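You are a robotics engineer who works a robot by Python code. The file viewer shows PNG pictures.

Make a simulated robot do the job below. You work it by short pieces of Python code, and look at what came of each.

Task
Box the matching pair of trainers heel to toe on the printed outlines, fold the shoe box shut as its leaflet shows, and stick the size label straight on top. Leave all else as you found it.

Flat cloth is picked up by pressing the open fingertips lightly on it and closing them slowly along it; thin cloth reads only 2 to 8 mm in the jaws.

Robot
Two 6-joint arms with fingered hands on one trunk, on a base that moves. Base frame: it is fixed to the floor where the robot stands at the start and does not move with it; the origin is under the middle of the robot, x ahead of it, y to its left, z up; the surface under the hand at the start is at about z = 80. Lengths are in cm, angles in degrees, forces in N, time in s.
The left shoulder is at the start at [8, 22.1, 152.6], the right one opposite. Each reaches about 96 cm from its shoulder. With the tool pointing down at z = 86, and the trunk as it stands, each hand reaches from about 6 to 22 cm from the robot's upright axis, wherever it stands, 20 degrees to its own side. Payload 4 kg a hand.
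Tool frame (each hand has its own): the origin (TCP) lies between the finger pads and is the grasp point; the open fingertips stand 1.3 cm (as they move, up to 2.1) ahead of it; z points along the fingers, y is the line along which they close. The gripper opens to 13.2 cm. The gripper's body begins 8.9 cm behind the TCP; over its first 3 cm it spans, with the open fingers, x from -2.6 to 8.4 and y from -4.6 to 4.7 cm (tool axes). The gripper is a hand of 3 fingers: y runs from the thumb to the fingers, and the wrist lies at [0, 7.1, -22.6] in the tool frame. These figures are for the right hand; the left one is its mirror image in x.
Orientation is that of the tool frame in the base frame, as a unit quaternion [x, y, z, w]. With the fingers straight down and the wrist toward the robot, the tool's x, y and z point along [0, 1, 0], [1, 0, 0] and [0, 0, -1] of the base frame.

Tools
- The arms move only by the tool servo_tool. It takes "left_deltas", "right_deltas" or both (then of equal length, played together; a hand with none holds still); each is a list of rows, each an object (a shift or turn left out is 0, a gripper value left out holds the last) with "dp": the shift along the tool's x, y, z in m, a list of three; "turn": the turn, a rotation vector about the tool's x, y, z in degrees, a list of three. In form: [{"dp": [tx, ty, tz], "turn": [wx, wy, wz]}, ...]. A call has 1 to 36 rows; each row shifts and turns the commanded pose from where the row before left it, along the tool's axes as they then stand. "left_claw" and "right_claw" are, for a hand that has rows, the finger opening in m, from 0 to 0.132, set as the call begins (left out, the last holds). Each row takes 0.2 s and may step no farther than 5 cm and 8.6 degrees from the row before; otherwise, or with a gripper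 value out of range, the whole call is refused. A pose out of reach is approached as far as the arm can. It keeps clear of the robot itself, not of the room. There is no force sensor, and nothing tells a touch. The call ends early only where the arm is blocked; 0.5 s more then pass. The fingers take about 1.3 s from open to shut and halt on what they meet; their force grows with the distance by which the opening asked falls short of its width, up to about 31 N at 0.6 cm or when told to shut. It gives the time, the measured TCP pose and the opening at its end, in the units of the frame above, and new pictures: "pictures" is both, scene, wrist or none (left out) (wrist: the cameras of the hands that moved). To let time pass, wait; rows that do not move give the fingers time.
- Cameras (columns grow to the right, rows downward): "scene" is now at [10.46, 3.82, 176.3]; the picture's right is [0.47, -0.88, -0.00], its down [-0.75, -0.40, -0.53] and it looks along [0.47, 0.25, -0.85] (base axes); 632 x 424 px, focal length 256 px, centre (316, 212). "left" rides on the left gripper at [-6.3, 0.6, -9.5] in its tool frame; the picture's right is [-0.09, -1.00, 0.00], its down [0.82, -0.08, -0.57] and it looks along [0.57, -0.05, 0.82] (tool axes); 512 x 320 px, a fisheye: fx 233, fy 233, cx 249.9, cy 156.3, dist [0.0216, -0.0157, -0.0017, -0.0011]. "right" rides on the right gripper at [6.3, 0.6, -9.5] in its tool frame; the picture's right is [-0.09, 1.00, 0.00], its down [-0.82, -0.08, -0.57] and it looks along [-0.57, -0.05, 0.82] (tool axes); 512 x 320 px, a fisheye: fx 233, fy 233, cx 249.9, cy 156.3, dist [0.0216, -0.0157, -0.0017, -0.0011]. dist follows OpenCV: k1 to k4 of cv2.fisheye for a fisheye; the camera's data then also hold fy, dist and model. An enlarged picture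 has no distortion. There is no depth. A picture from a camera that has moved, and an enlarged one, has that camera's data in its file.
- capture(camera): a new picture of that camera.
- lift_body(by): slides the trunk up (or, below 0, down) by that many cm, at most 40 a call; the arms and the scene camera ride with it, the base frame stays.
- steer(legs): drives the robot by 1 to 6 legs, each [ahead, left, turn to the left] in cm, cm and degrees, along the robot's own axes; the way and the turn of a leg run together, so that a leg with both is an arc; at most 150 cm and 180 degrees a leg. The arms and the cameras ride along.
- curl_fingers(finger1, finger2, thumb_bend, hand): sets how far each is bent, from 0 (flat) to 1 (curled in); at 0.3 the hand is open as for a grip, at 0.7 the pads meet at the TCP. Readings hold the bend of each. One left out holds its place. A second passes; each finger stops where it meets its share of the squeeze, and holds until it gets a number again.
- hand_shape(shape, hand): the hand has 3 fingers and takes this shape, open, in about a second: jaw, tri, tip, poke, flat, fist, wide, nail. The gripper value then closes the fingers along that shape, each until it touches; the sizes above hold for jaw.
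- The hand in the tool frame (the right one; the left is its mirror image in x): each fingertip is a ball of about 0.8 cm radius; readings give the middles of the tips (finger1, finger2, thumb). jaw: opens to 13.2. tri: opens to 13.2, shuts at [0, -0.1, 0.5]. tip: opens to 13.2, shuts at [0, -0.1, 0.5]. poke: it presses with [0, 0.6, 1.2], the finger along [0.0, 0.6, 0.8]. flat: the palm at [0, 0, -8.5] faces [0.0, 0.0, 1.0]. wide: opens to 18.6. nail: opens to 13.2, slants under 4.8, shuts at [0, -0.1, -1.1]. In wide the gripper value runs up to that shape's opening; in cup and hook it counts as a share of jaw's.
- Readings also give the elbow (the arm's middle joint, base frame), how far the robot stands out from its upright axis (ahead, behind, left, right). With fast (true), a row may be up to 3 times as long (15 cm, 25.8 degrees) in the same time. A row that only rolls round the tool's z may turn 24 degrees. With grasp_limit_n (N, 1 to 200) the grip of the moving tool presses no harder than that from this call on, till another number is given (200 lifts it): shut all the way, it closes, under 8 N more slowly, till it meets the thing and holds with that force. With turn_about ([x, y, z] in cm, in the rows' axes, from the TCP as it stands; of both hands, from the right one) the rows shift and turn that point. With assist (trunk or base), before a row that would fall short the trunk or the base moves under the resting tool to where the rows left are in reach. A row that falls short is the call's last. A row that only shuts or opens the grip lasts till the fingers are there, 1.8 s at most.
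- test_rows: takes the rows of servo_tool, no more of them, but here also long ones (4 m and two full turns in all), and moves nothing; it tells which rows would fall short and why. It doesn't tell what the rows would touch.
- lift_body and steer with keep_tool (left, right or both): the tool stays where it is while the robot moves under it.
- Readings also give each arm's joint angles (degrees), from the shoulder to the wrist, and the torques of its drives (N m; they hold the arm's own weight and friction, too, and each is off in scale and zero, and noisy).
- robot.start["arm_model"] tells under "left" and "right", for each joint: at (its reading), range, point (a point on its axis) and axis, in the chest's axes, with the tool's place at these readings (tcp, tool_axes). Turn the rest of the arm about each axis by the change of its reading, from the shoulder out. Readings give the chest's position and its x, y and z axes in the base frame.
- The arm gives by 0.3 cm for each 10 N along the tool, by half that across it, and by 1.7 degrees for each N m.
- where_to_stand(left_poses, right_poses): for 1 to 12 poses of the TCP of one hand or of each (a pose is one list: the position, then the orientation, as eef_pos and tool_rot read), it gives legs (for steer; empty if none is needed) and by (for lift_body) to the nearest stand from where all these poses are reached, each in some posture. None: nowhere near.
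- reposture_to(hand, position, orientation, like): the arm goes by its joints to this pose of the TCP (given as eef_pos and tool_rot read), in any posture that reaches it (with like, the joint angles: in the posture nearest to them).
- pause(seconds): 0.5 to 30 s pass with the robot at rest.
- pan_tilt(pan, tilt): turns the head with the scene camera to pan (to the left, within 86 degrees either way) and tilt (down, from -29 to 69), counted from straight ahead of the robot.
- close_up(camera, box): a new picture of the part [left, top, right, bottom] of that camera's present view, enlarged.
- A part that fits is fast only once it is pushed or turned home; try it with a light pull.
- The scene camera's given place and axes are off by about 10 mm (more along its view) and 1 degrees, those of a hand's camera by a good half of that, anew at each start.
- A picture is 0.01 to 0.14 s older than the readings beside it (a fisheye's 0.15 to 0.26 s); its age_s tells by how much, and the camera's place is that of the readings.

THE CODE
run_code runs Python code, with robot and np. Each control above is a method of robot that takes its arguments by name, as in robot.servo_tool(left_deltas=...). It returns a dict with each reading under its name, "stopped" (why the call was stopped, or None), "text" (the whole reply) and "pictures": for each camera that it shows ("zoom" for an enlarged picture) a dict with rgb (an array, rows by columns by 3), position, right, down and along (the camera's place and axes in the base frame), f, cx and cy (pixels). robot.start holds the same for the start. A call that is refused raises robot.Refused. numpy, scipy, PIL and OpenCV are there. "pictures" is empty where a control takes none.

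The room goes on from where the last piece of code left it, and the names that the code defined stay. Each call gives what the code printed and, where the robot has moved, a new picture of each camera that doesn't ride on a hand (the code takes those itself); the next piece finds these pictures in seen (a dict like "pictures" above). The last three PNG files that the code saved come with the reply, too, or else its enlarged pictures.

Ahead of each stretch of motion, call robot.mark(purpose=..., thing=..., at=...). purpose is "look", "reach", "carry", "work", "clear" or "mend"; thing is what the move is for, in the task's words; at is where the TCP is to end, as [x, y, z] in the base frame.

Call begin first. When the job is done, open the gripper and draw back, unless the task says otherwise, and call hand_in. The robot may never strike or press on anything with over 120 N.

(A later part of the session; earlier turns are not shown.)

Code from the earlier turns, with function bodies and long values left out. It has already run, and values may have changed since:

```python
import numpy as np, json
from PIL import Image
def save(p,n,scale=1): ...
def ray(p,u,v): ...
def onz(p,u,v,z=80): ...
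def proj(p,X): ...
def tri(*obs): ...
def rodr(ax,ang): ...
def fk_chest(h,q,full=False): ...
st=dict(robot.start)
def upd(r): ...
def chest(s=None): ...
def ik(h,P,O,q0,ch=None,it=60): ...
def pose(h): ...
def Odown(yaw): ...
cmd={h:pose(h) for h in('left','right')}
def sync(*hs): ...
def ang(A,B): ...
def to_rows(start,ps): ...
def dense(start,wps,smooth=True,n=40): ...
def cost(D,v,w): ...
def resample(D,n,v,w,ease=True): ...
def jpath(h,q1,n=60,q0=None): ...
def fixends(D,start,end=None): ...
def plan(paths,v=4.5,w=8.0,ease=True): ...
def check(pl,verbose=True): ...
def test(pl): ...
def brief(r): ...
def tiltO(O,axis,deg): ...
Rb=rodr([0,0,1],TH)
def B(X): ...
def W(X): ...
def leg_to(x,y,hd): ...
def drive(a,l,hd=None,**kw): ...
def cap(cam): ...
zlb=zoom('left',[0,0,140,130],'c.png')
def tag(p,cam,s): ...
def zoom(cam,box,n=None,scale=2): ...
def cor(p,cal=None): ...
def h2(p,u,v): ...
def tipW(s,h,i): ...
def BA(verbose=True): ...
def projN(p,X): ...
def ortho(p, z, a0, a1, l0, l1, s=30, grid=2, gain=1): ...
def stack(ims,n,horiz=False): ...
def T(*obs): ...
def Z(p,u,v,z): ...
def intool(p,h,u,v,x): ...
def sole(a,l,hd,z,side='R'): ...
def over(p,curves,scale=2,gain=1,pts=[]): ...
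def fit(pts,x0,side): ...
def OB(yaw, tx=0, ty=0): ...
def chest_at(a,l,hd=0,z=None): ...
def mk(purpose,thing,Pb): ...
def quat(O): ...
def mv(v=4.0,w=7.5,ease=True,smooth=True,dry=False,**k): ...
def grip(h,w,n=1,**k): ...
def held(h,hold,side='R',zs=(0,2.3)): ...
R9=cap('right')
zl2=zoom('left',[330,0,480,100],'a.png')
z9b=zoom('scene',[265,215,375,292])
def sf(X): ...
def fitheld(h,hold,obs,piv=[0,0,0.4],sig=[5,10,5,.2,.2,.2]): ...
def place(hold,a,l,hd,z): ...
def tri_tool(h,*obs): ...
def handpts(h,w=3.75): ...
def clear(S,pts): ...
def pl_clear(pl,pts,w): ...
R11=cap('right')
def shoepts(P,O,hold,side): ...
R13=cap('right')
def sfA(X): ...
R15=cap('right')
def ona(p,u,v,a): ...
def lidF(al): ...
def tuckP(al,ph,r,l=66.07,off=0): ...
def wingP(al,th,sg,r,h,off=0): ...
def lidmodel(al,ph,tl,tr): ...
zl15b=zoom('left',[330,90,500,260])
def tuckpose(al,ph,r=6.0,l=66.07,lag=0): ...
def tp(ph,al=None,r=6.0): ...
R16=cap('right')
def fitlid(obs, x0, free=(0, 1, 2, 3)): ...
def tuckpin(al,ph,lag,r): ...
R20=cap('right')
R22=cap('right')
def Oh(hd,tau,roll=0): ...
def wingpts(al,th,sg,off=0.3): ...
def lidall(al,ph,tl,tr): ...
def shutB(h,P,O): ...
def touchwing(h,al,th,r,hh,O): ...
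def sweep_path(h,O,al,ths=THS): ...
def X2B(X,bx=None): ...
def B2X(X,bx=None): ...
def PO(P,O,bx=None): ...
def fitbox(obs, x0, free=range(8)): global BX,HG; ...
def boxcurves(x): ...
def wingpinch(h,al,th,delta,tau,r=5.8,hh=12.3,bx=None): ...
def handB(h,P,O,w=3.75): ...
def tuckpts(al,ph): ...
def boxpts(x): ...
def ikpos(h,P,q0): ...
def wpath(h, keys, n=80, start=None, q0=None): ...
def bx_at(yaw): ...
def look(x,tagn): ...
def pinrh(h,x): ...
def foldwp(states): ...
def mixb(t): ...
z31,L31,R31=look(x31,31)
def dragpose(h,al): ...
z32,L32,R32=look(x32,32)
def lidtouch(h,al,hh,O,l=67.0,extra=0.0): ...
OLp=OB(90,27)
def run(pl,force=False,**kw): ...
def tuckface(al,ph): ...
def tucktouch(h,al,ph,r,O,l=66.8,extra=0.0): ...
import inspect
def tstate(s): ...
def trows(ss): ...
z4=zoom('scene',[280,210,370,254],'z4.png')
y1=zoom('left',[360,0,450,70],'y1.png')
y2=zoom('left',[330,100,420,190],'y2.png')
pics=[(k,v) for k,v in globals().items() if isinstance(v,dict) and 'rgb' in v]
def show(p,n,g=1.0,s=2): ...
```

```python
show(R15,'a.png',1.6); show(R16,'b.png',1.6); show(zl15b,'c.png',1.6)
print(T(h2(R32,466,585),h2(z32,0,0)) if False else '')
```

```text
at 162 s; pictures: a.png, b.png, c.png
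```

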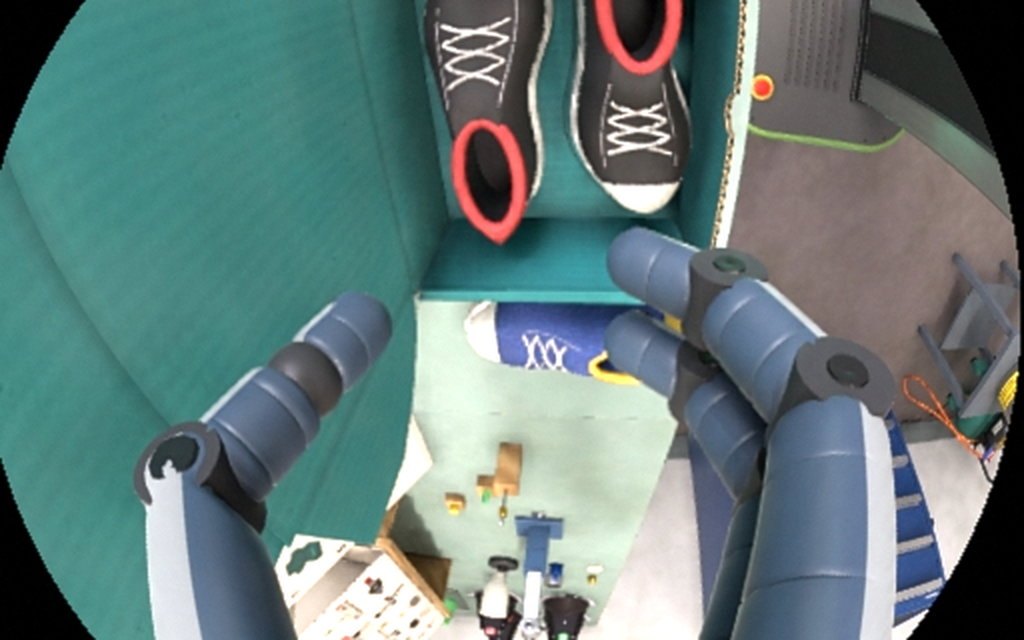

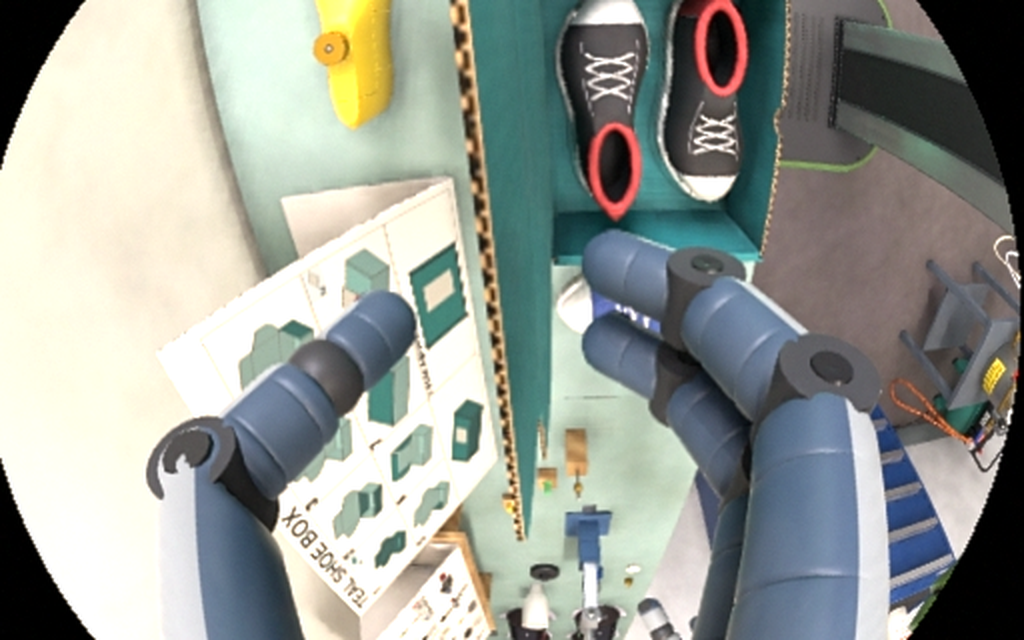

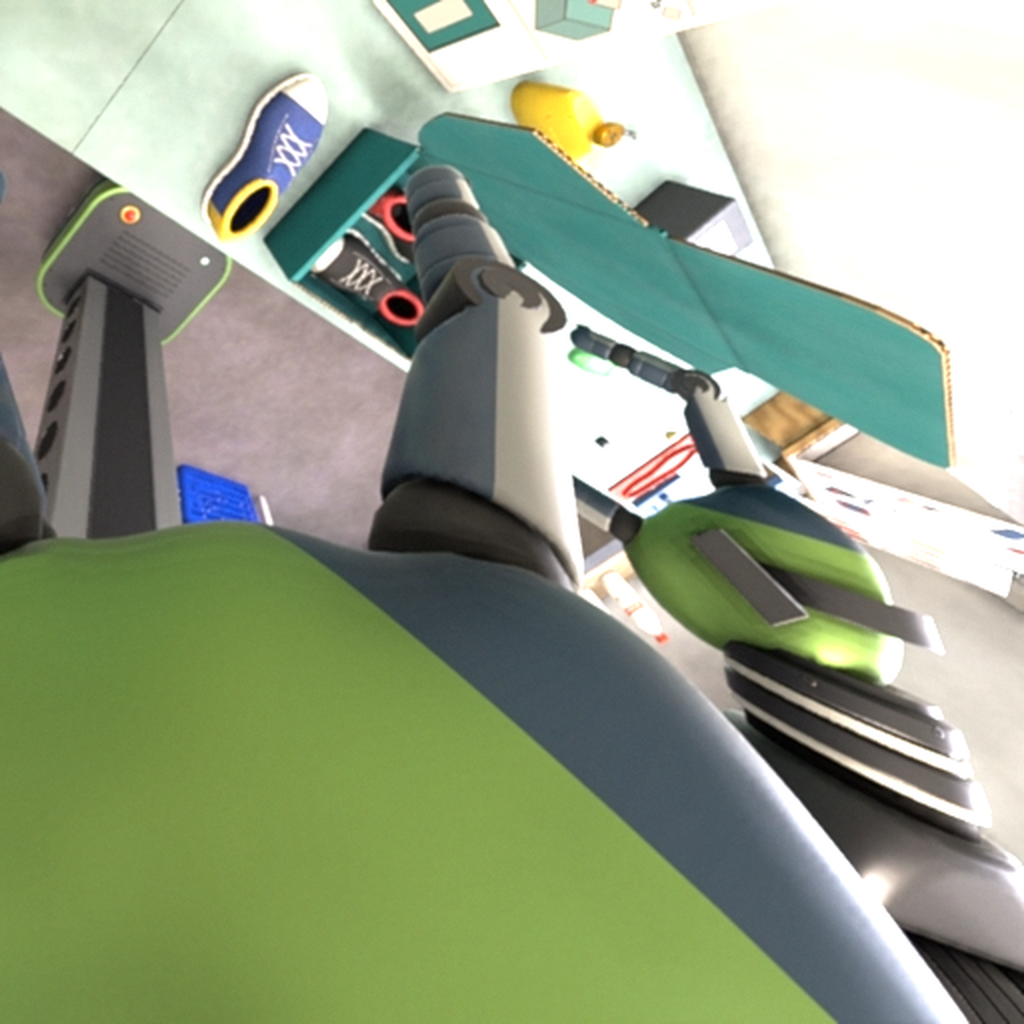

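```python
ims=[ortho(p,82.0,36,48,55,78,s=40,grid=1,gain=1.7) for p in (R15,R16,R20,R22)]
stack(ims[:2]).save('a.png') if 'stack' in globals() else None
stack(ims[2:]).save('b.png')
print('collar tip L',T(h2(R15,500,242),h2(R16,616,218)))
print('collar front R',T(h2(R15,645,72),h2(R16,722,95)))
for u,v in [(690,140),(688,120),(686,165)]:
    print([np.round(Z(*h2(R15,u,v),z),2) for z in (81.5,82.5,83.5)])
print('wall top',[np.round(Z(*h2(R15,u,v),88.7),2) for u,v in [(728,160),(738,60),(718,230)]])
show(R13,'c.png',1.6)
```

```text
Traceback (most recent call last):
  File "code99", line 2, in <module>
    stack(ims[:2]).save('a.png') if 'stack' in globals() else None
    ~~~~~^^^^^^^^^
TypeError: stack() missing 1 required positional argument: 'n'
at 162 s; pictures: none, as the robot has not moved
```

```python
stack(ims[:2],'a.png'); stack(ims[2:],'b.png')
print('collar tip L',T(h2(R15,500,242),h2(R16,616,218)))
print('collar front R',T(h2(R15,645,72),h2(R16,722,95)))
for u,v in [(690,140),(688,120),(686,165)]:
    print([np.round(Z(*h2(R15,u,v),z),2) for z in (81.5,82.5,83.5)])
print('wall top',[np.round(Z(*h2(R15,u,v),88.7),2) for u,v in [(728,160),(738,60),(718,230)]])
show(R13,'c.png',1.6)
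```

```text
collar tip L (array([50.63, 75.24, 87.48]), [0.08, 0.08])
collar front R (array([41.84, 64.97, 86.13]), [0.0, 0.0])
[array([37.83, 70.54, 81.5 ]), array([38.08, 70.19, 82.5 ]), array([38.34, 69.84, 83.5 ])]
[array([38.09, 69.09, 81.5 ]), array([38.34, 68.79, 82.5 ]), array([38.59, 68.48, 83.5 ])]
[array([37.94, 72.43, 81.5 ]), array([38.19, 72.02, 82.5 ]), array([38.44, 71.61, 83.5 ])]
wall top [array([37.4 , 69.03, 88.7 ]), array([37.45, 63.48, 88.7 ]), array([37.3 , 73.48, 88.7 ])]
at 162 s; pictures: a.png, b.png, c.png
```

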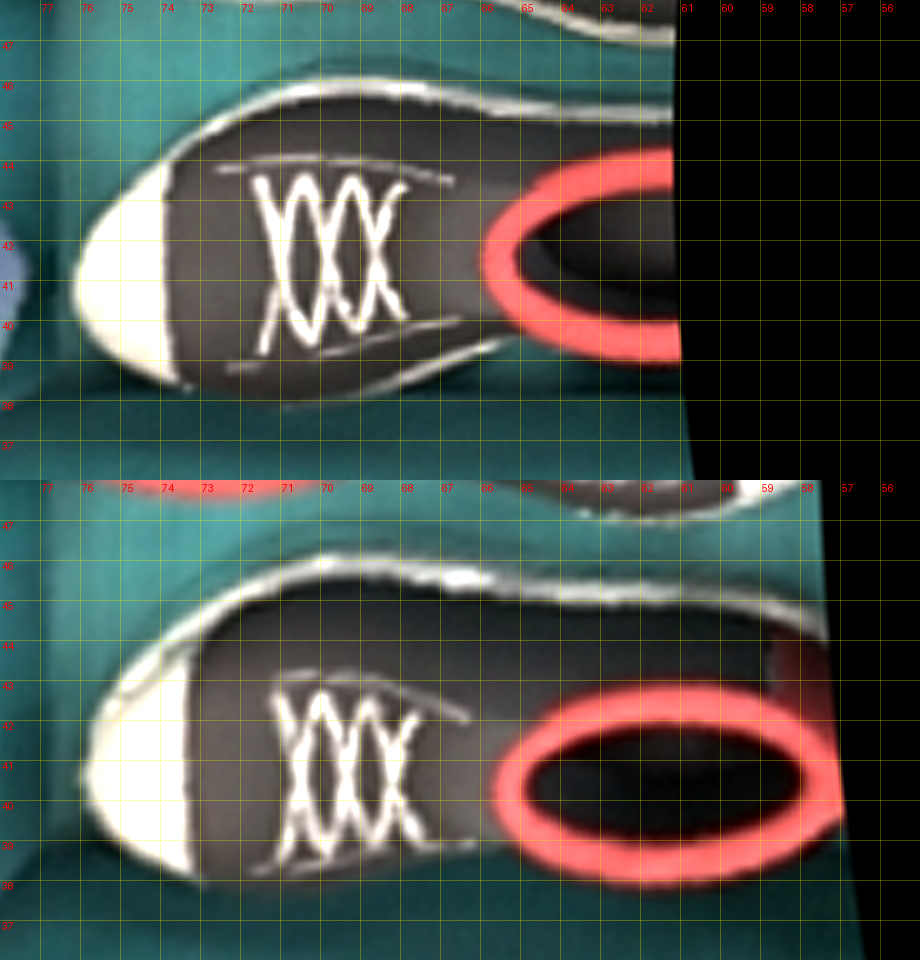

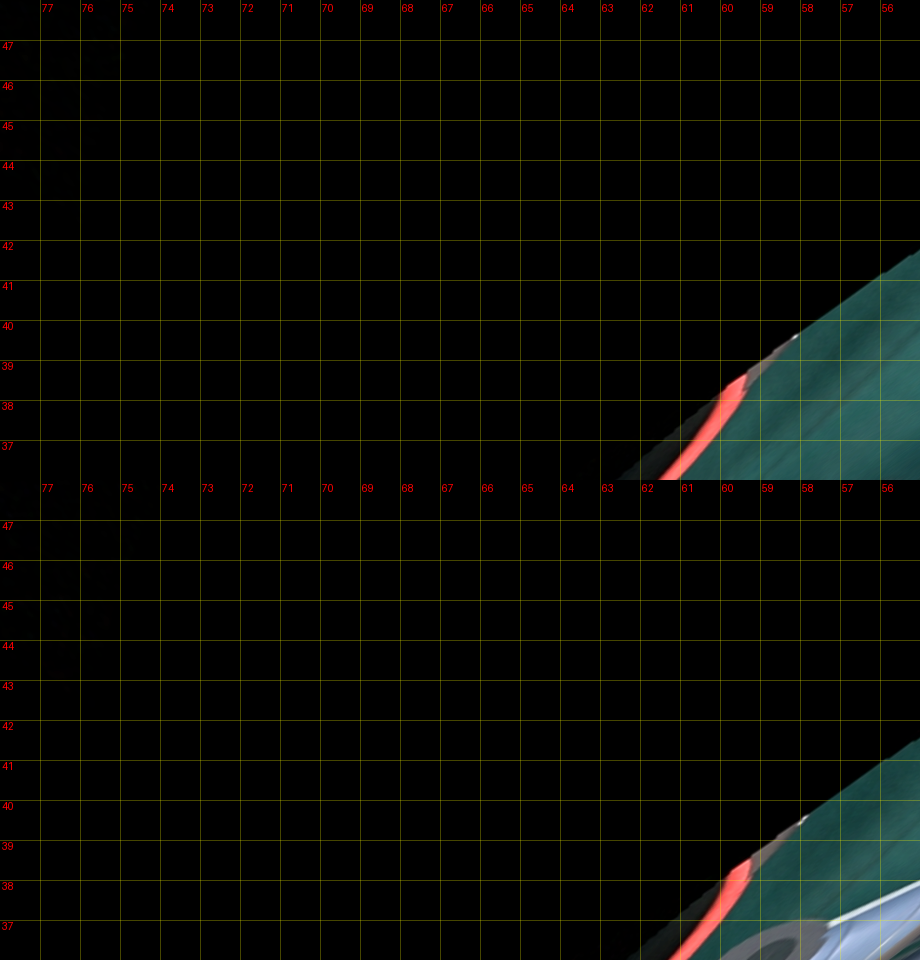

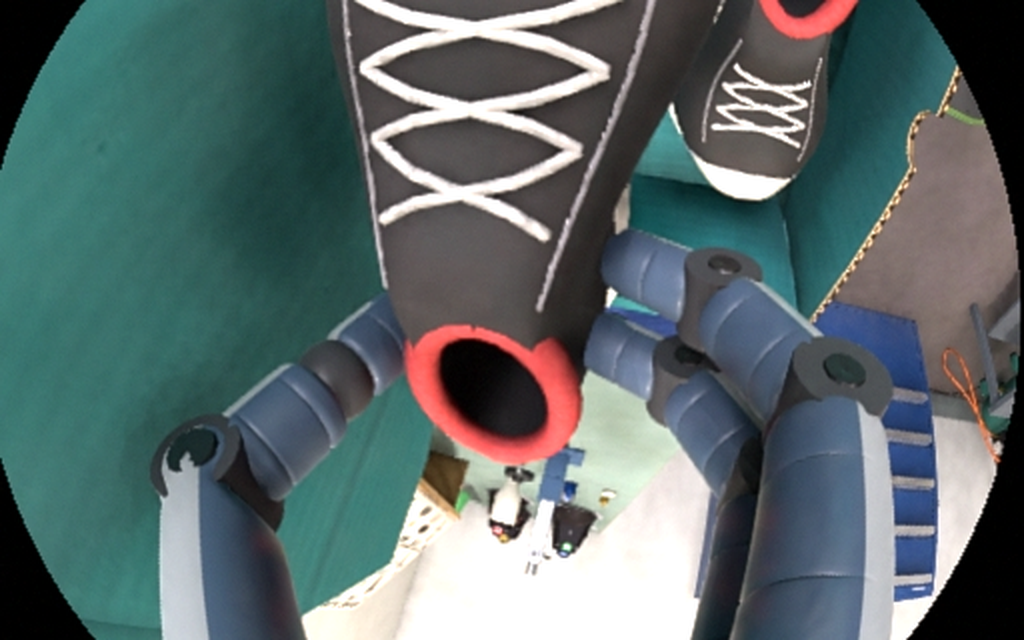

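```python
names=[k for k,v in pics]
print(names[:40])
ims=[ortho(p,80.5,36,57,53,79,s=30,grid=1,gain=g) for p,g in ((zlb,1.5),(zl2,1.5))]
stack(ims,'a.png')
ims=[ortho(p,80.5,36,57,53,79,s=30,grid=1,gain=g) for p,g in ((z9b,1.5),(R9,1.5))]
stack(ims,'b.png')
show(R11,'c.png',1.6)
```

```text
['L', 'R', 'S0', 'z1', 'z2', 'z3', 'S1', 'S2', 'p', 'S3', 'L3', 'R3', 'zb', 'zB', 'zA', 'zf', 'zB2', 'zf2', 'z', 'S4', 'L4', 'R4', 'zb4', 'zl', 'zbx', 'zlb', 'zs1', 'zs2', 'zB4', 'zh', 'S5', 'zb5', 'R6', 'R7', 'z7', 'R8', 'z8', 'S9', 'R9', 'L9']
at 162 s; pictures: a.png, b.png, c.png
```

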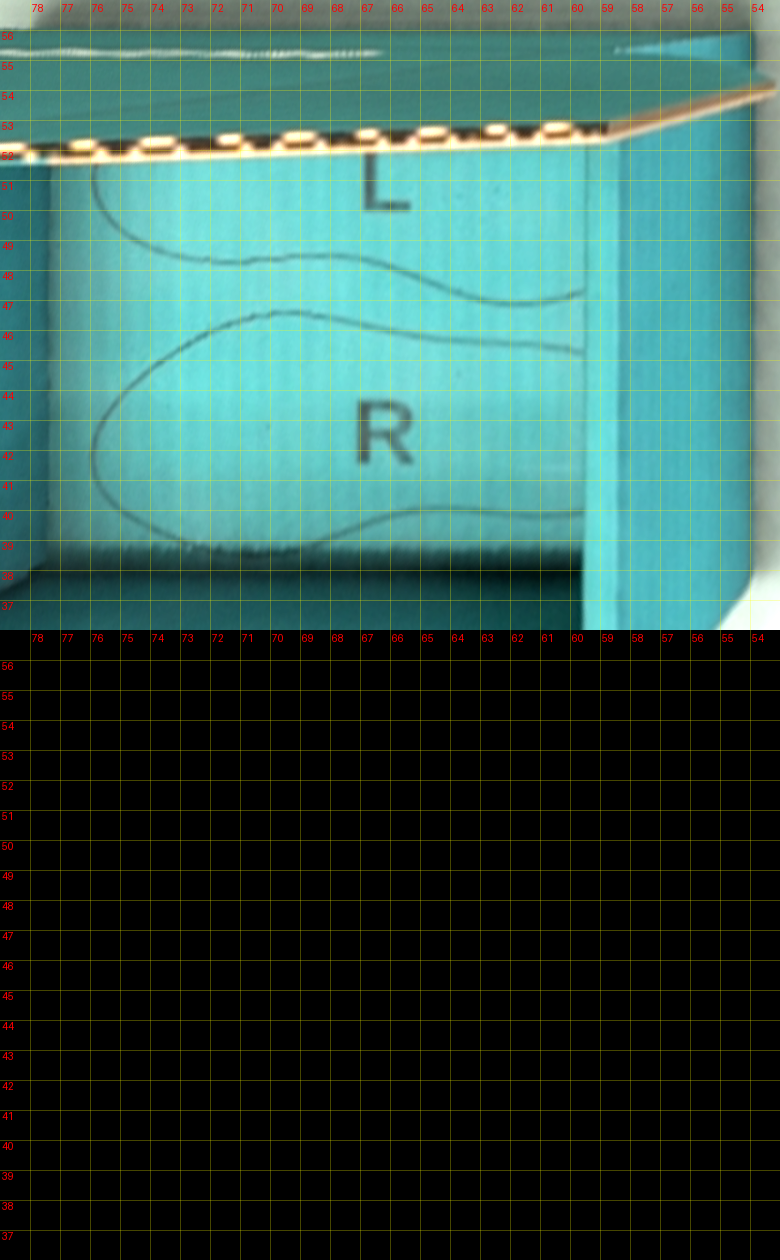

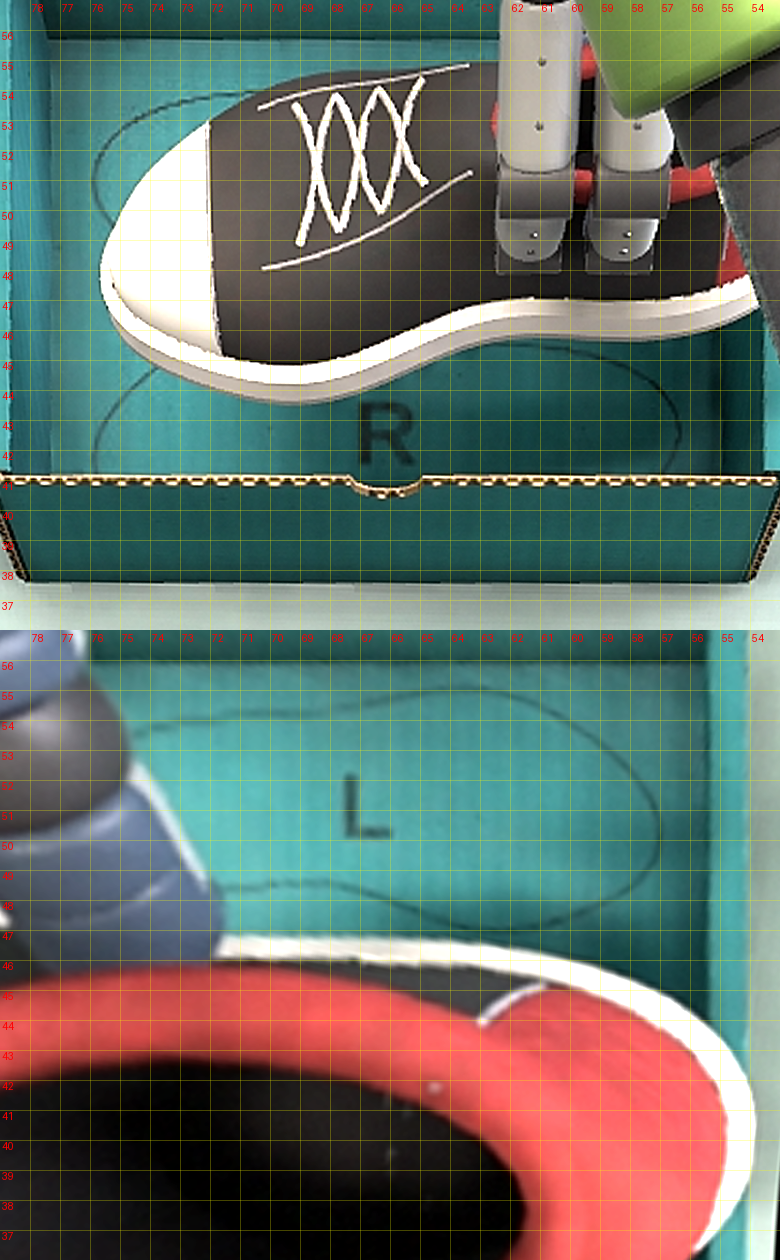

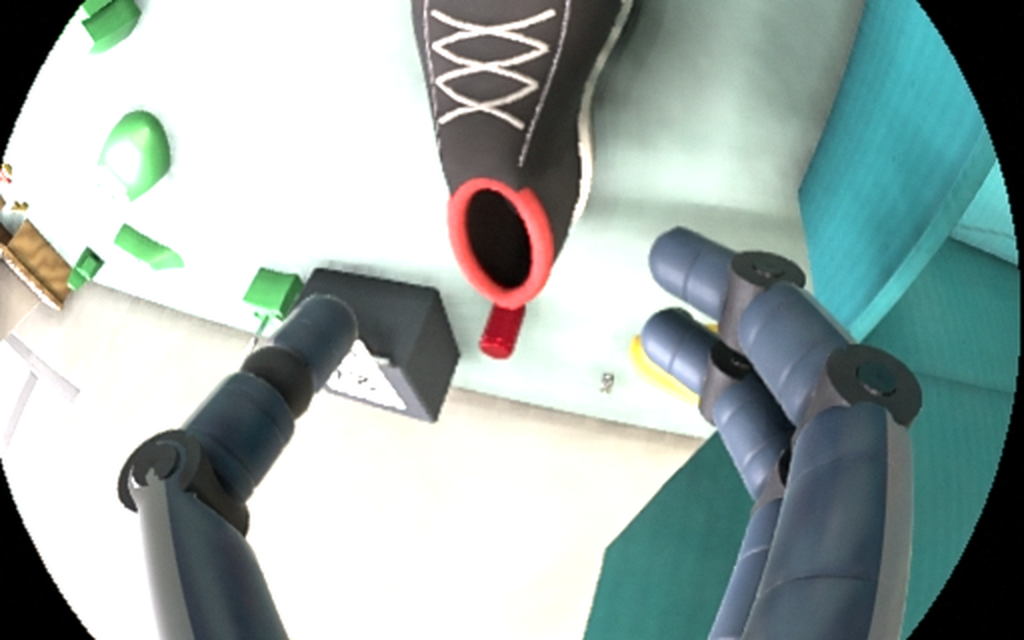

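```python
P0=B(cmd['left'][0])
pL=[(W(P0+np.array([0,0,-d])),OLp) for d in (0.25,0.5,0.7,0.7)]
mk('work','lid of the shoe box',B(pL[-1][0]))
r=run({'left':pL})
print(st['left_joint torques'],st['left_fingertips'],B(pose('left')[0]))
z1=zoom('right',[170,0,290,120],'z1.png')
z2=zoom('scene',[280,240,370,284],'z2.png')
z3=zoom('right',[190,170,270,250],'z3.png')
```

```text
t 163.8 stopped None | l: [27.02 77.37 90.8 ] err [0.11 0.05 1.01] 0.5deg w 0.0 | r: [17.86 67.94 93.94] err [-0.16 -0.18 -0.03] 0.2deg w 0.0 | chest z 152.63
[-0.82, 3.82, 0.39, -3.41, -2.9, 1.15, -0.55] [[-1.22, 0.0, 0.28], [1.22, -0.04, 0.22], [0.01, -0.18, 0.09]] [49.28 65.48 90.8 ]
at 167 s; pictures: scene, z1.png, z2.png, z3.png
```

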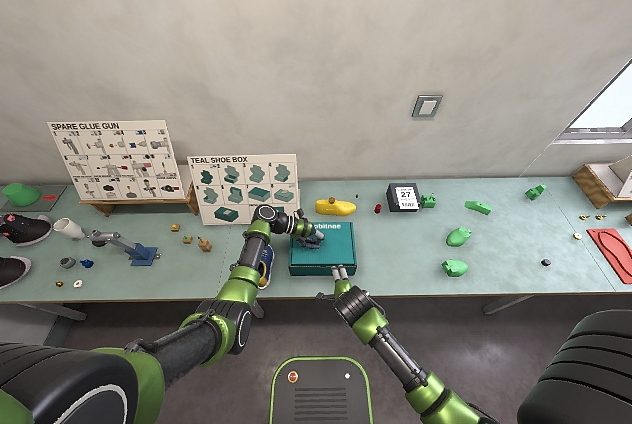

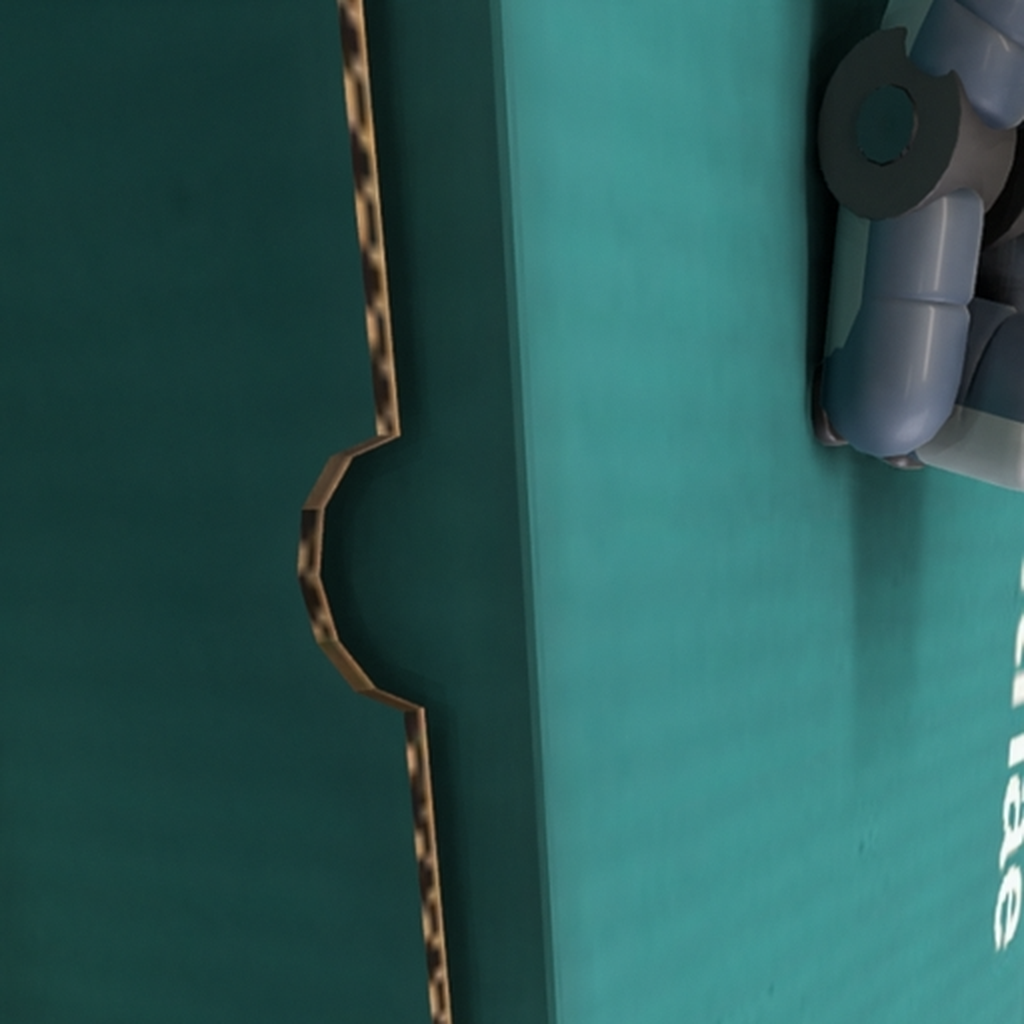

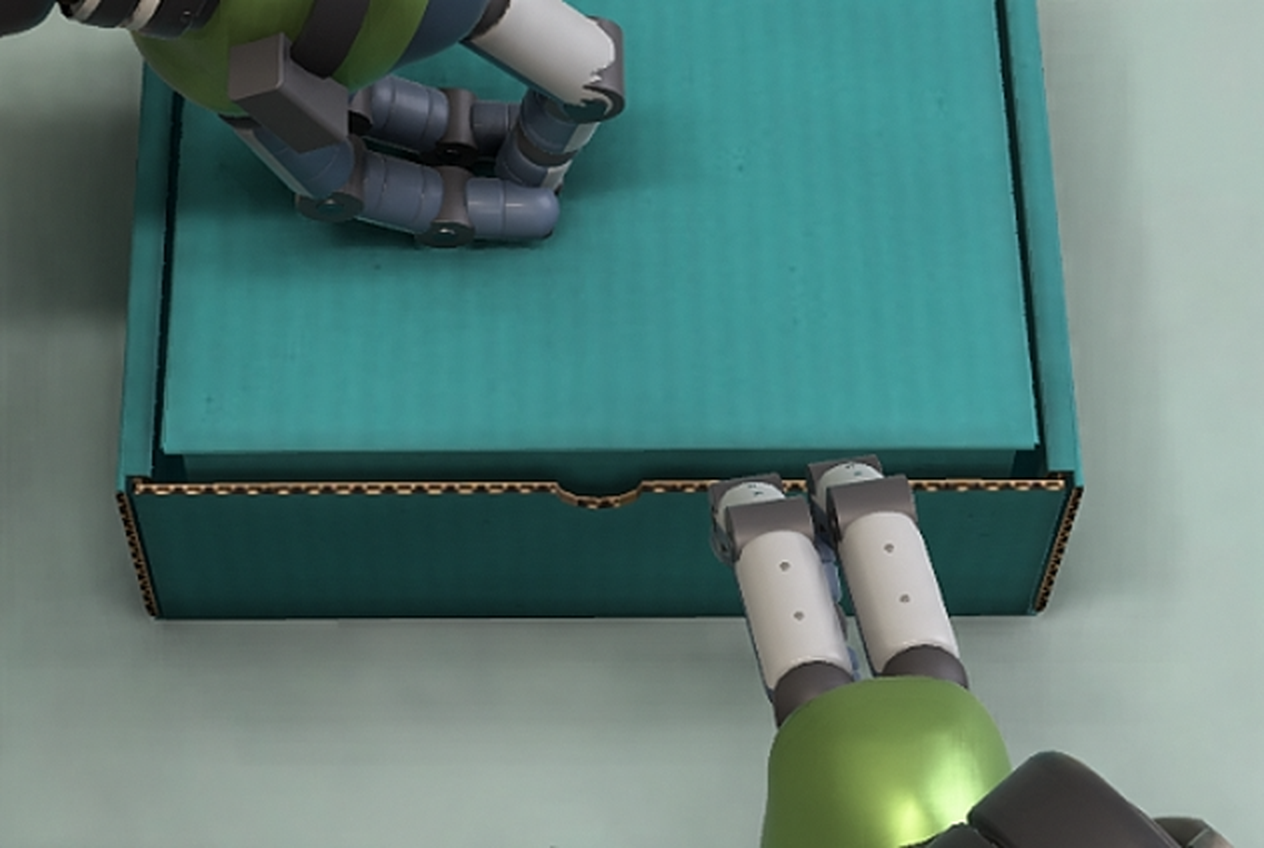

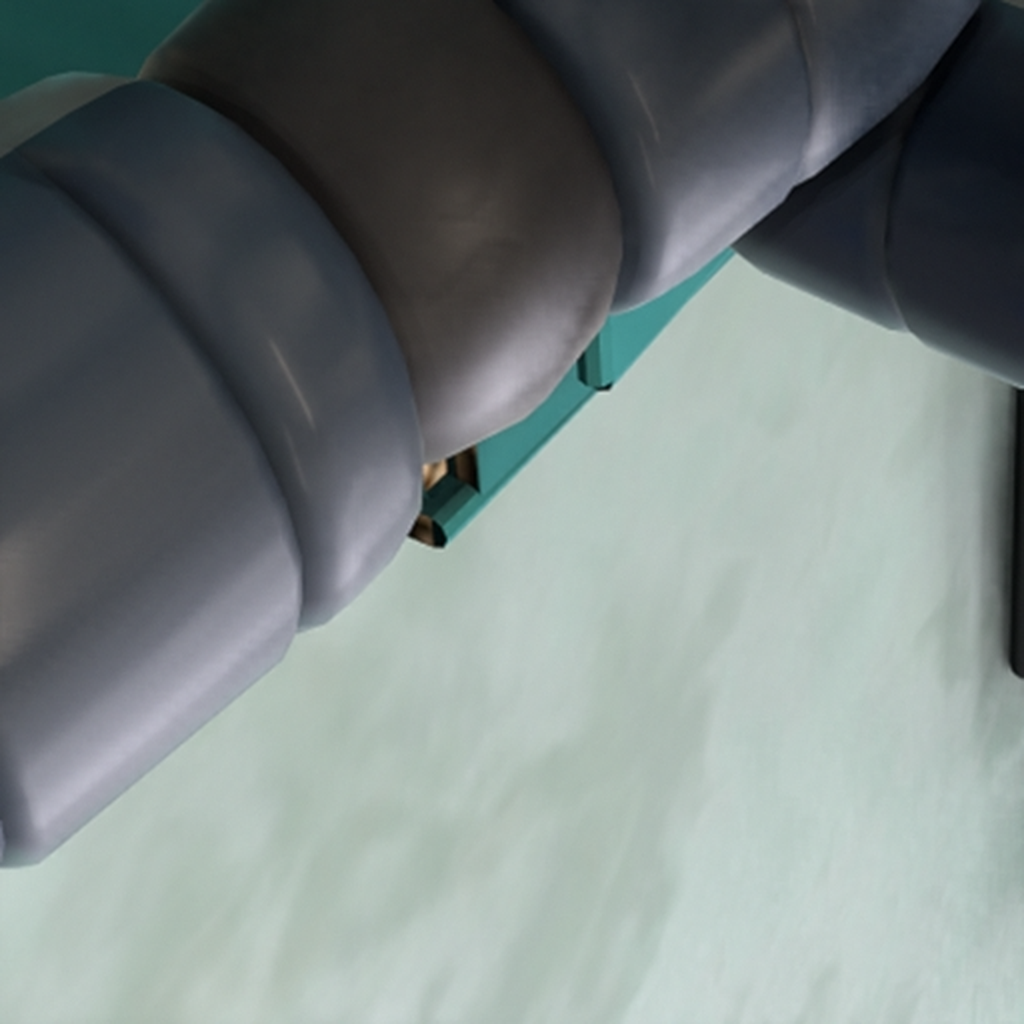

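```python
zr_=89.3
def ZZ(p,u,v,z=zr_): return np.round(Z(*h2(p,u,v),z),2)
print('lid right edge', [ZZ(y1,*q) for q in [(418,350),(401,400),(285,665),(215,840),(135,1020)]],[ZZ(y2,*q) for q in [(583,0),(410,400),(318,626),(258,770)]])
print('wall outer edge',[ZZ(y1,*q) for q in [(466,366),(400,500),(250,800),(146,1020)]],[ZZ(y2,*q) for q in [(607,0),(410,400)]])
print('wall inner edge',[ZZ(y1,*q) for q in [(413,397),(285,670)]])
print('lid back edge',[ZZ(y1,*q) for q in [(0,130),(455,345)]])
print(T(h2(y1,419,350),h2(z4,982,296)),T(h2(y1,413,397),h2(z4,998,305)),T(h2(y1,440,404),h2(z4,1024,305)))
```

```text
lid right edge [array([59.49, 52.02, 89.3 ]), array([59.03, 51.88, 89.3 ]), array([56.17, 51.72, 89.3 ]), array([53.84, 51.4 , 89.3 ]), array([50.93, 51.24, 89.3 ])] [array([51.35, 51.37, 89.3 ]), array([46.87, 51.06, 89.3 ]), array([43.66, 50.71, 89.3 ]), array([41.28, 50.49, 89.3 ])]
wall outer edge [array([59.51, 50.78, 89.3 ]), array([58.14, 50.81, 89.3 ]), array([54.42, 50.96, 89.3 ]), array([50.9 , 50.91, 89.3 ])] [array([51.33, 50.96, 89.3 ]), array([46.87, 51.06, 89.3 ])]
wall inner edge [array([59.09, 51.65, 89.3 ]), array([56.11, 51.66, 89.3 ])]
lid back edge [array([59.79, 60.14, 89.3 ]), array([59.65, 51.26, 89.3 ])]
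(array([59.34, 52.44, 89.5 ]), [0.08, 0.08]) (array([59.  , 52.02, 89.48]), [0.04, 0.04]) (array([59.02, 51.28, 89.44]), [0.05, 0.05])
at 167 s; pictures: none, as the robot has not moved
```

```python
print('notch',T(h2(z1,416,709),h2(z2,639,486)),T(h2(z1,388,435),h2(z2,560,487)),'bottom',T(h2(z1,310,540),h2(z2,598,503)))
print('lid corner',T(h2(z3,610,385),h2(z2,1038,447)),'side',T(h2(z3,480,492),h2(z2,1075,472)))
for w in (4,5,6,7):
    S=handpts('right',w); print(w,np.round(S[[0,3,6,18,21,24]],2).tolist())
```

```text
notch (array([41.39, 62.59, 88.91]), [0.12, 0.12]) (array([41.46, 64.76, 88.8 ]), [0.04, 0.04]) bottom (array([41.46, 63.84, 87.7 ]), [0.1, 0.1])
lid corner (array([41.57, 52.59, 90.35]), [0.13, 0.13]) side (array([41.21, 51.57, 89.46]), [0.17, 0.17])
4 [[1.2, 2.82, 0.43, 0.8], [1.2, 4.28, -1.6, 0.78], [1.2, 5.04, -4.85, 0.95], [0.0, -2.78, 0.4, 0.8], [0.0, -4.03, -1.7, 0.78], [0.0, -5.27, -4.65, 0.92]]
5 [[1.2, 3.32, 0.43, 0.8], [1.2, 4.59, -1.6, 0.78], [1.2, 5.13, -4.85, 0.95], [0.0, -3.28, 0.4, 0.8], [0.0, -4.34, -1.7, 0.78], [0.0, -5.36, -4.65, 0.92]]
6 [[1.2, 3.82, 0.43, 0.8], [1.2, 4.9, -1.6, 0.78], [1.2, 5.21, -4.85, 0.95], [0.0, -3.78, 0.4, 0.8], [0.0, -4.65, -1.7, 0.78], [0.0, -5.44, -4.65, 0.92]]
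7 [[1.2, 4.32, 0.43, 0.8], [1.2, 5.21, -1.6, 0.78], [1.2, 5.3, -4.85, 0.95], [0.0, -4.28, 0.4, 0.8], [0.0, -4.96, -1.7, 0.78], [0.0, -5.53, -4.65, 0.92]]
at 167 s; pictures: none, as the robot has not moved
```

```python
pL=[(W([49.2+da,65.45,zz]),OLp) for da,zz in ((0,90.4),(0,91.2),(0.2,92.1),(0.7,92.8),(1.1,93.0))]
mk('mend','lid of the shoe box, held 1 cm open by something inside',B(pL[-1][0]))
r=run({'left':pL})
print(st['left_joint torques'],st['left_fingertips'],B(pose('left')[0]))
z1=zoom('right',[170,0,290,120],'z1.png')
z2=zoom('scene',[280,240,370,284],'z2.png')
z3=zoom('right',[190,170,270,250],'z3.png')
```

```text
t 169.3 stopped None | l: [28.2  77.64 92.94] err [ 0.2  -0.01 -0.06] 0.2deg w 0.0 | r: [18.03 67.98 93.92] err [ 0.01 -0.14 -0.05] 0.2deg w 0.0 | chest z 152.58
[-0.78, 13.36, 0.04, 5.2, 0.79, 0.0, -0.08] [[-1.22, 0.03, 0.39], [1.17, 0.17, 0.26], [0.02, -0.02, 0.1]] [50.49 65.38 92.94]
at 172 s; pictures: scene, z1.png, z2.png, z3.png
```

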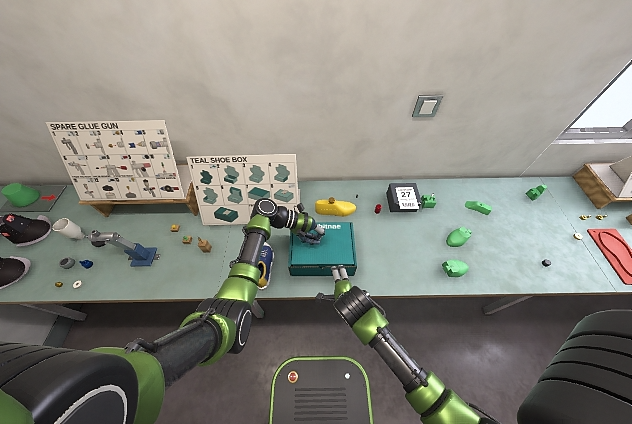

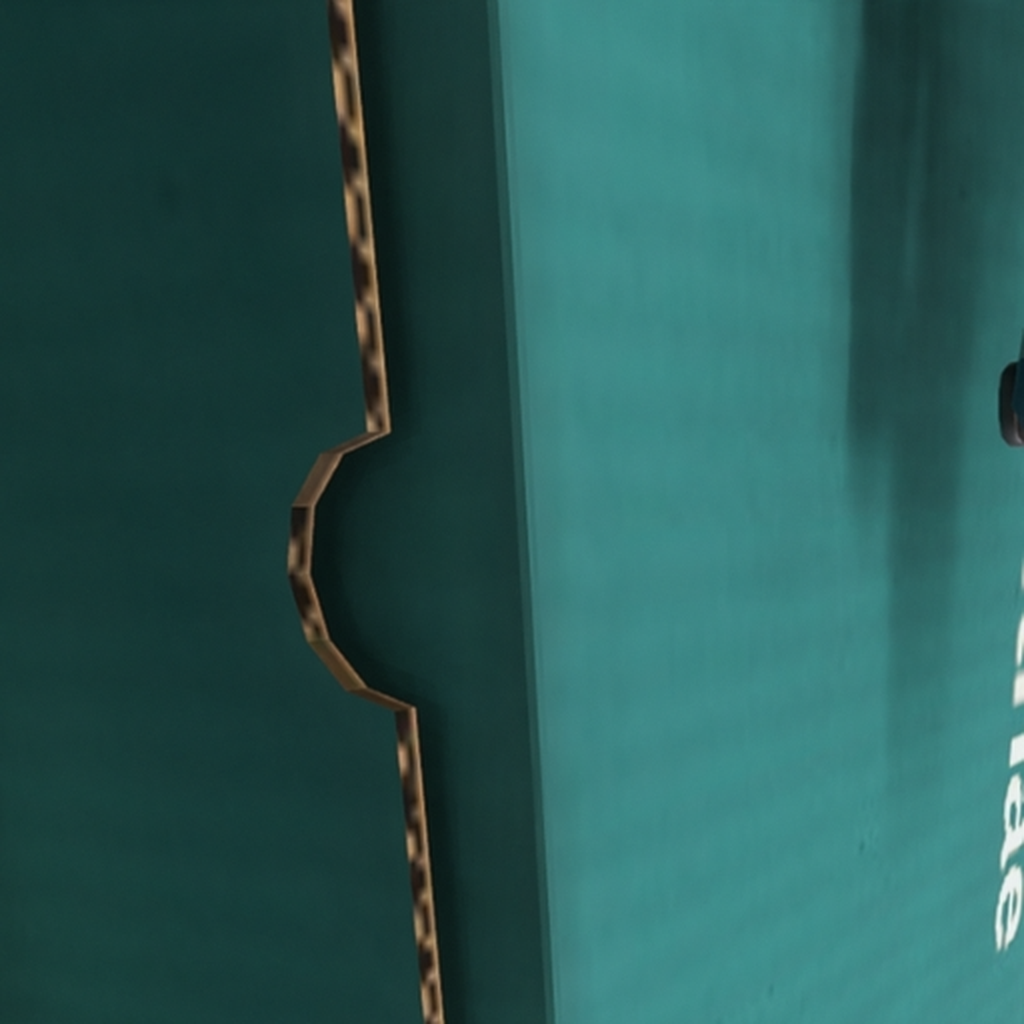

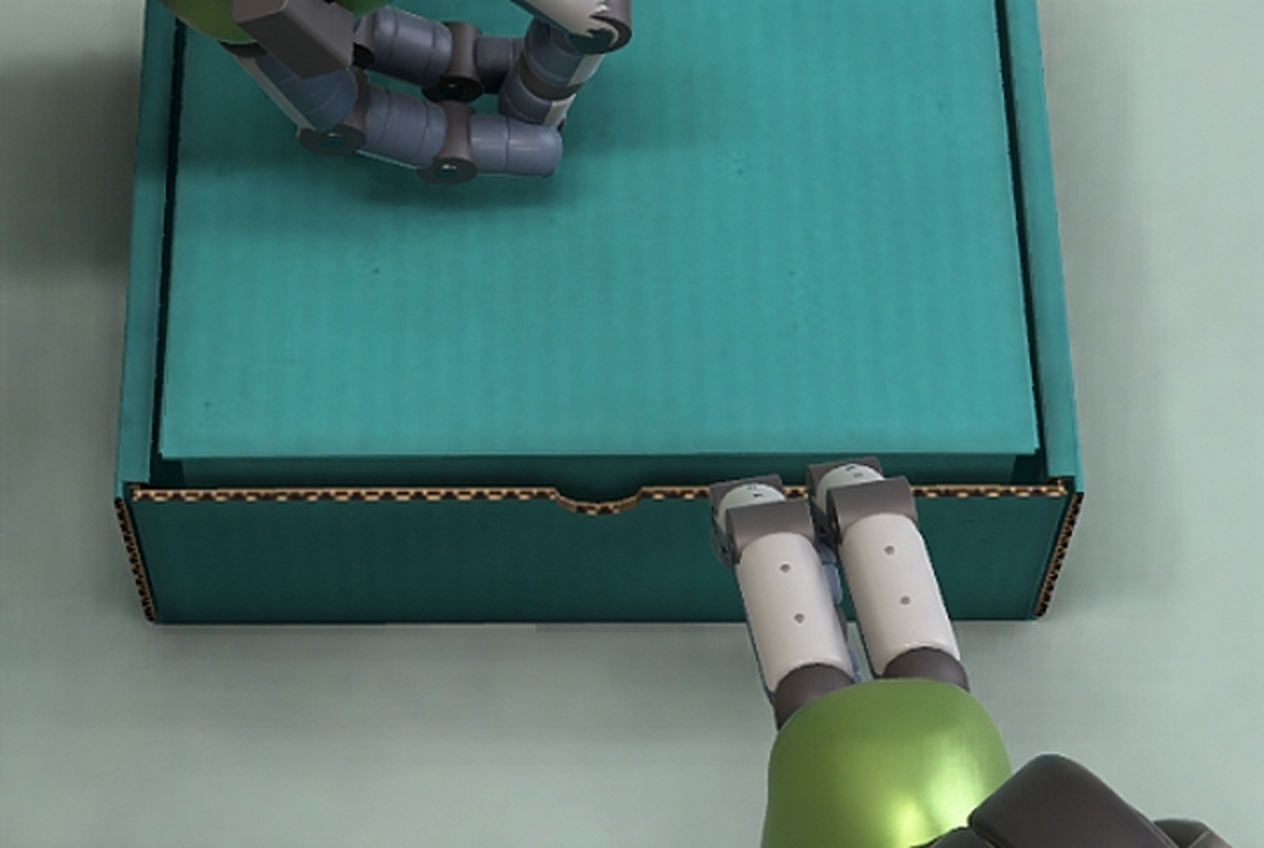

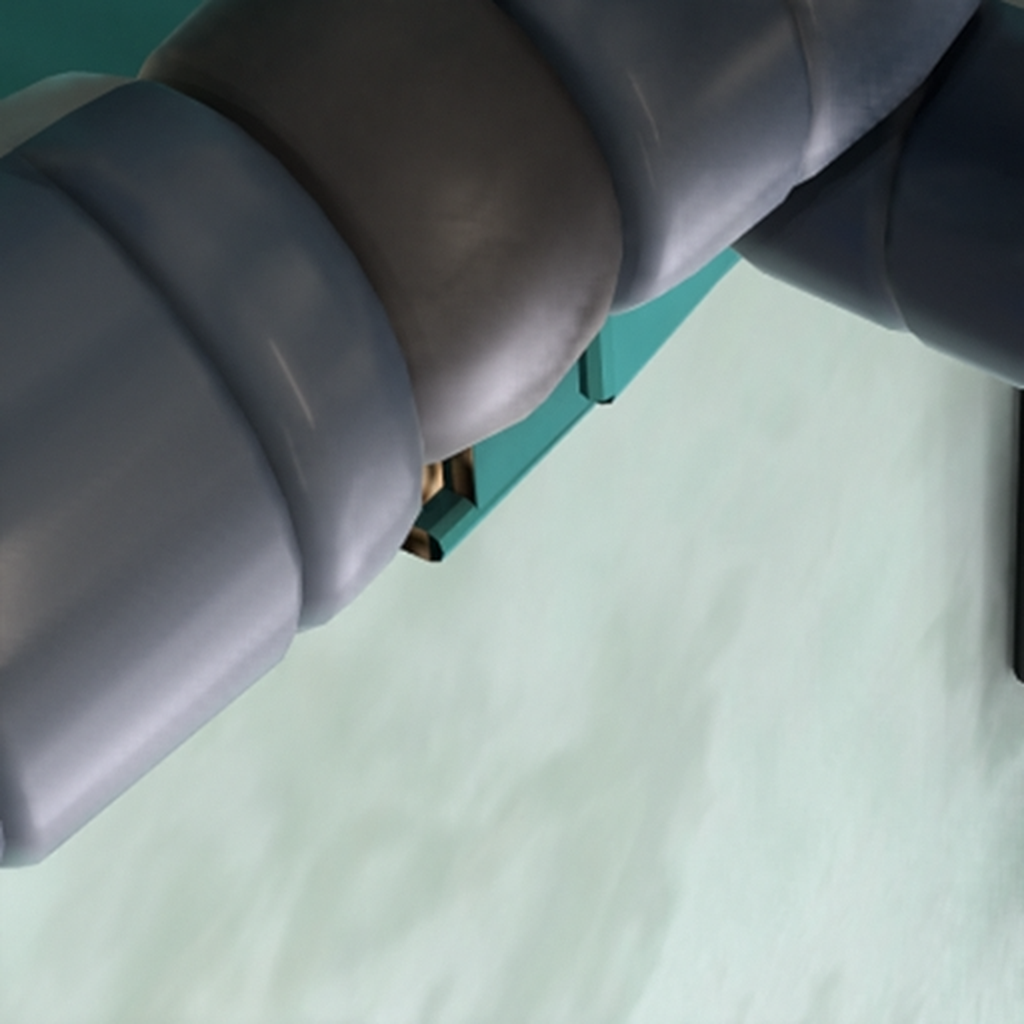

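```python
ON=Oh(5,30); tht=np.array([0,-3.28,0.55])
def tcp_thumb(X,O=ON): return np.array(X)-(Rb.T@O)@tht
Ppre=tcp_thumb([39.7,63.7,88.75]); print(Ppre)
Lway=[([54,64.3,93.4],OLp),([59.5,62.6,93.0],OLp),([62.1,61.9,91.0],OLp),([62.2,61.8,87.9],OLp)]
Rway=[(np.array([37.6,61.8,93.2]),Oh(7,30)),(Ppre+np.array([-0.9,-0.2,0.1]),ON),(Ppre,ON)]
pl=mv(left=Lway,right=Rway,v=2.5,dry=True)
# obstacles
g=np.mgrid[41.2:59.7:.4,51.3:75.8:.4].reshape(2,-1).T
top=np.c_[g,89.5+(59.4-g[:,0])*0.052]
g=np.mgrid[51.3:75.8:.4,80.3:89.4:.4].reshape(2,-1).T
back=np.c_[np.full(len(g),59.6),g]; front=np.c_[np.full(len(g),41.15),g]; front=front[front[:,2]<88.9]
g=np.mgrid[66:74:.5,51:67:.5,81:88.5:.5].reshape(3,-1).T; last=g
print('leaflet',T(h2(R16,452,178),(cap('scene'),0,0)) if False else '')
print([ (clear(shutB('left',B(p),o),np.r_[top,back])[0],clear(shutB('left',B(p),o),last)[0]) for p,o in pl['left']])
print([ clear(handB('right',B(p),o,5),np.r_[top,front])[0] for p,o in pl['right']])
S=shutB('left',[62.2,61.8,87.9],OLp); print(np.round(S[27:],1))
zs=zoom('scene',[235,140,385,254],'zs.png')
```

```text
[40.86 63.8  91.87]
left rows 8 ik err 4.85 margin 0.4 max dq 25.6 q end [ -9.  50.   0.   2.  75. -68.  57.]
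right rows 8 ik err 0.02 margin 38.0 max dq 2.6 q end [-41. -13.   0.  99. -12. -71.  39.]
left hand would fall short: row 5, 6, 7, 8 (row 5: the arm is stretched; short by 0.3 cm and 0.0 degrees; the last pose is in reach with the trunk moved by -20.0 cm; with assist the robot looks for a place from which the rows are in reach)
left fingertips at the last pose, as now bent (base frame): [[41.6, 77.8, 87.5], [39.3, 77.2, 87.5], [40.5, 77.6, 87.8]]
right fingertips at the last pose, as now bent (base frame): [[19.4, 74.4, 91.7], [20.3, 72.2, 91.9], [19.6, 73.2, 91.8]]
leaflet 
[(2.05, 13.25), (2.34, 11.3), (2.41, 9.33), (2.35, 7.39), (2.03, 5.45), (1.08, 3.25), (0.61, 1.88), (0.51, 1.8)]
[4.0, 4.18, 4.11, 3.71, 2.98, 2.15, 1.26, 0.78]
[[ 62.2  64.9  98.4   2.9]
 [ 62.2  65.7  99.9   2.9]
 [ 62.2  66.7  97.5   2.9]
 [ 62.2  67.5  99.    2.9]
 [ 62.2  68.5  96.6   2.9]
 [ 62.2  69.3  98.1   2.9]
 [ 62.2  68.7 100.7   4. ]
 [ 62.2  71.9 102.    4. ]
 [ 62.2  78.4 104.8   6.6]
 [ 68.9  66.9  96.5   2. ]
 [ 58.6  67.3  98.8   1.9]
 [ 69.8  67.5  98.2   2. ]
 [ 66.7  67.7  98.7   1.2]]
at 175 s; pictures: scene, zs.png
```

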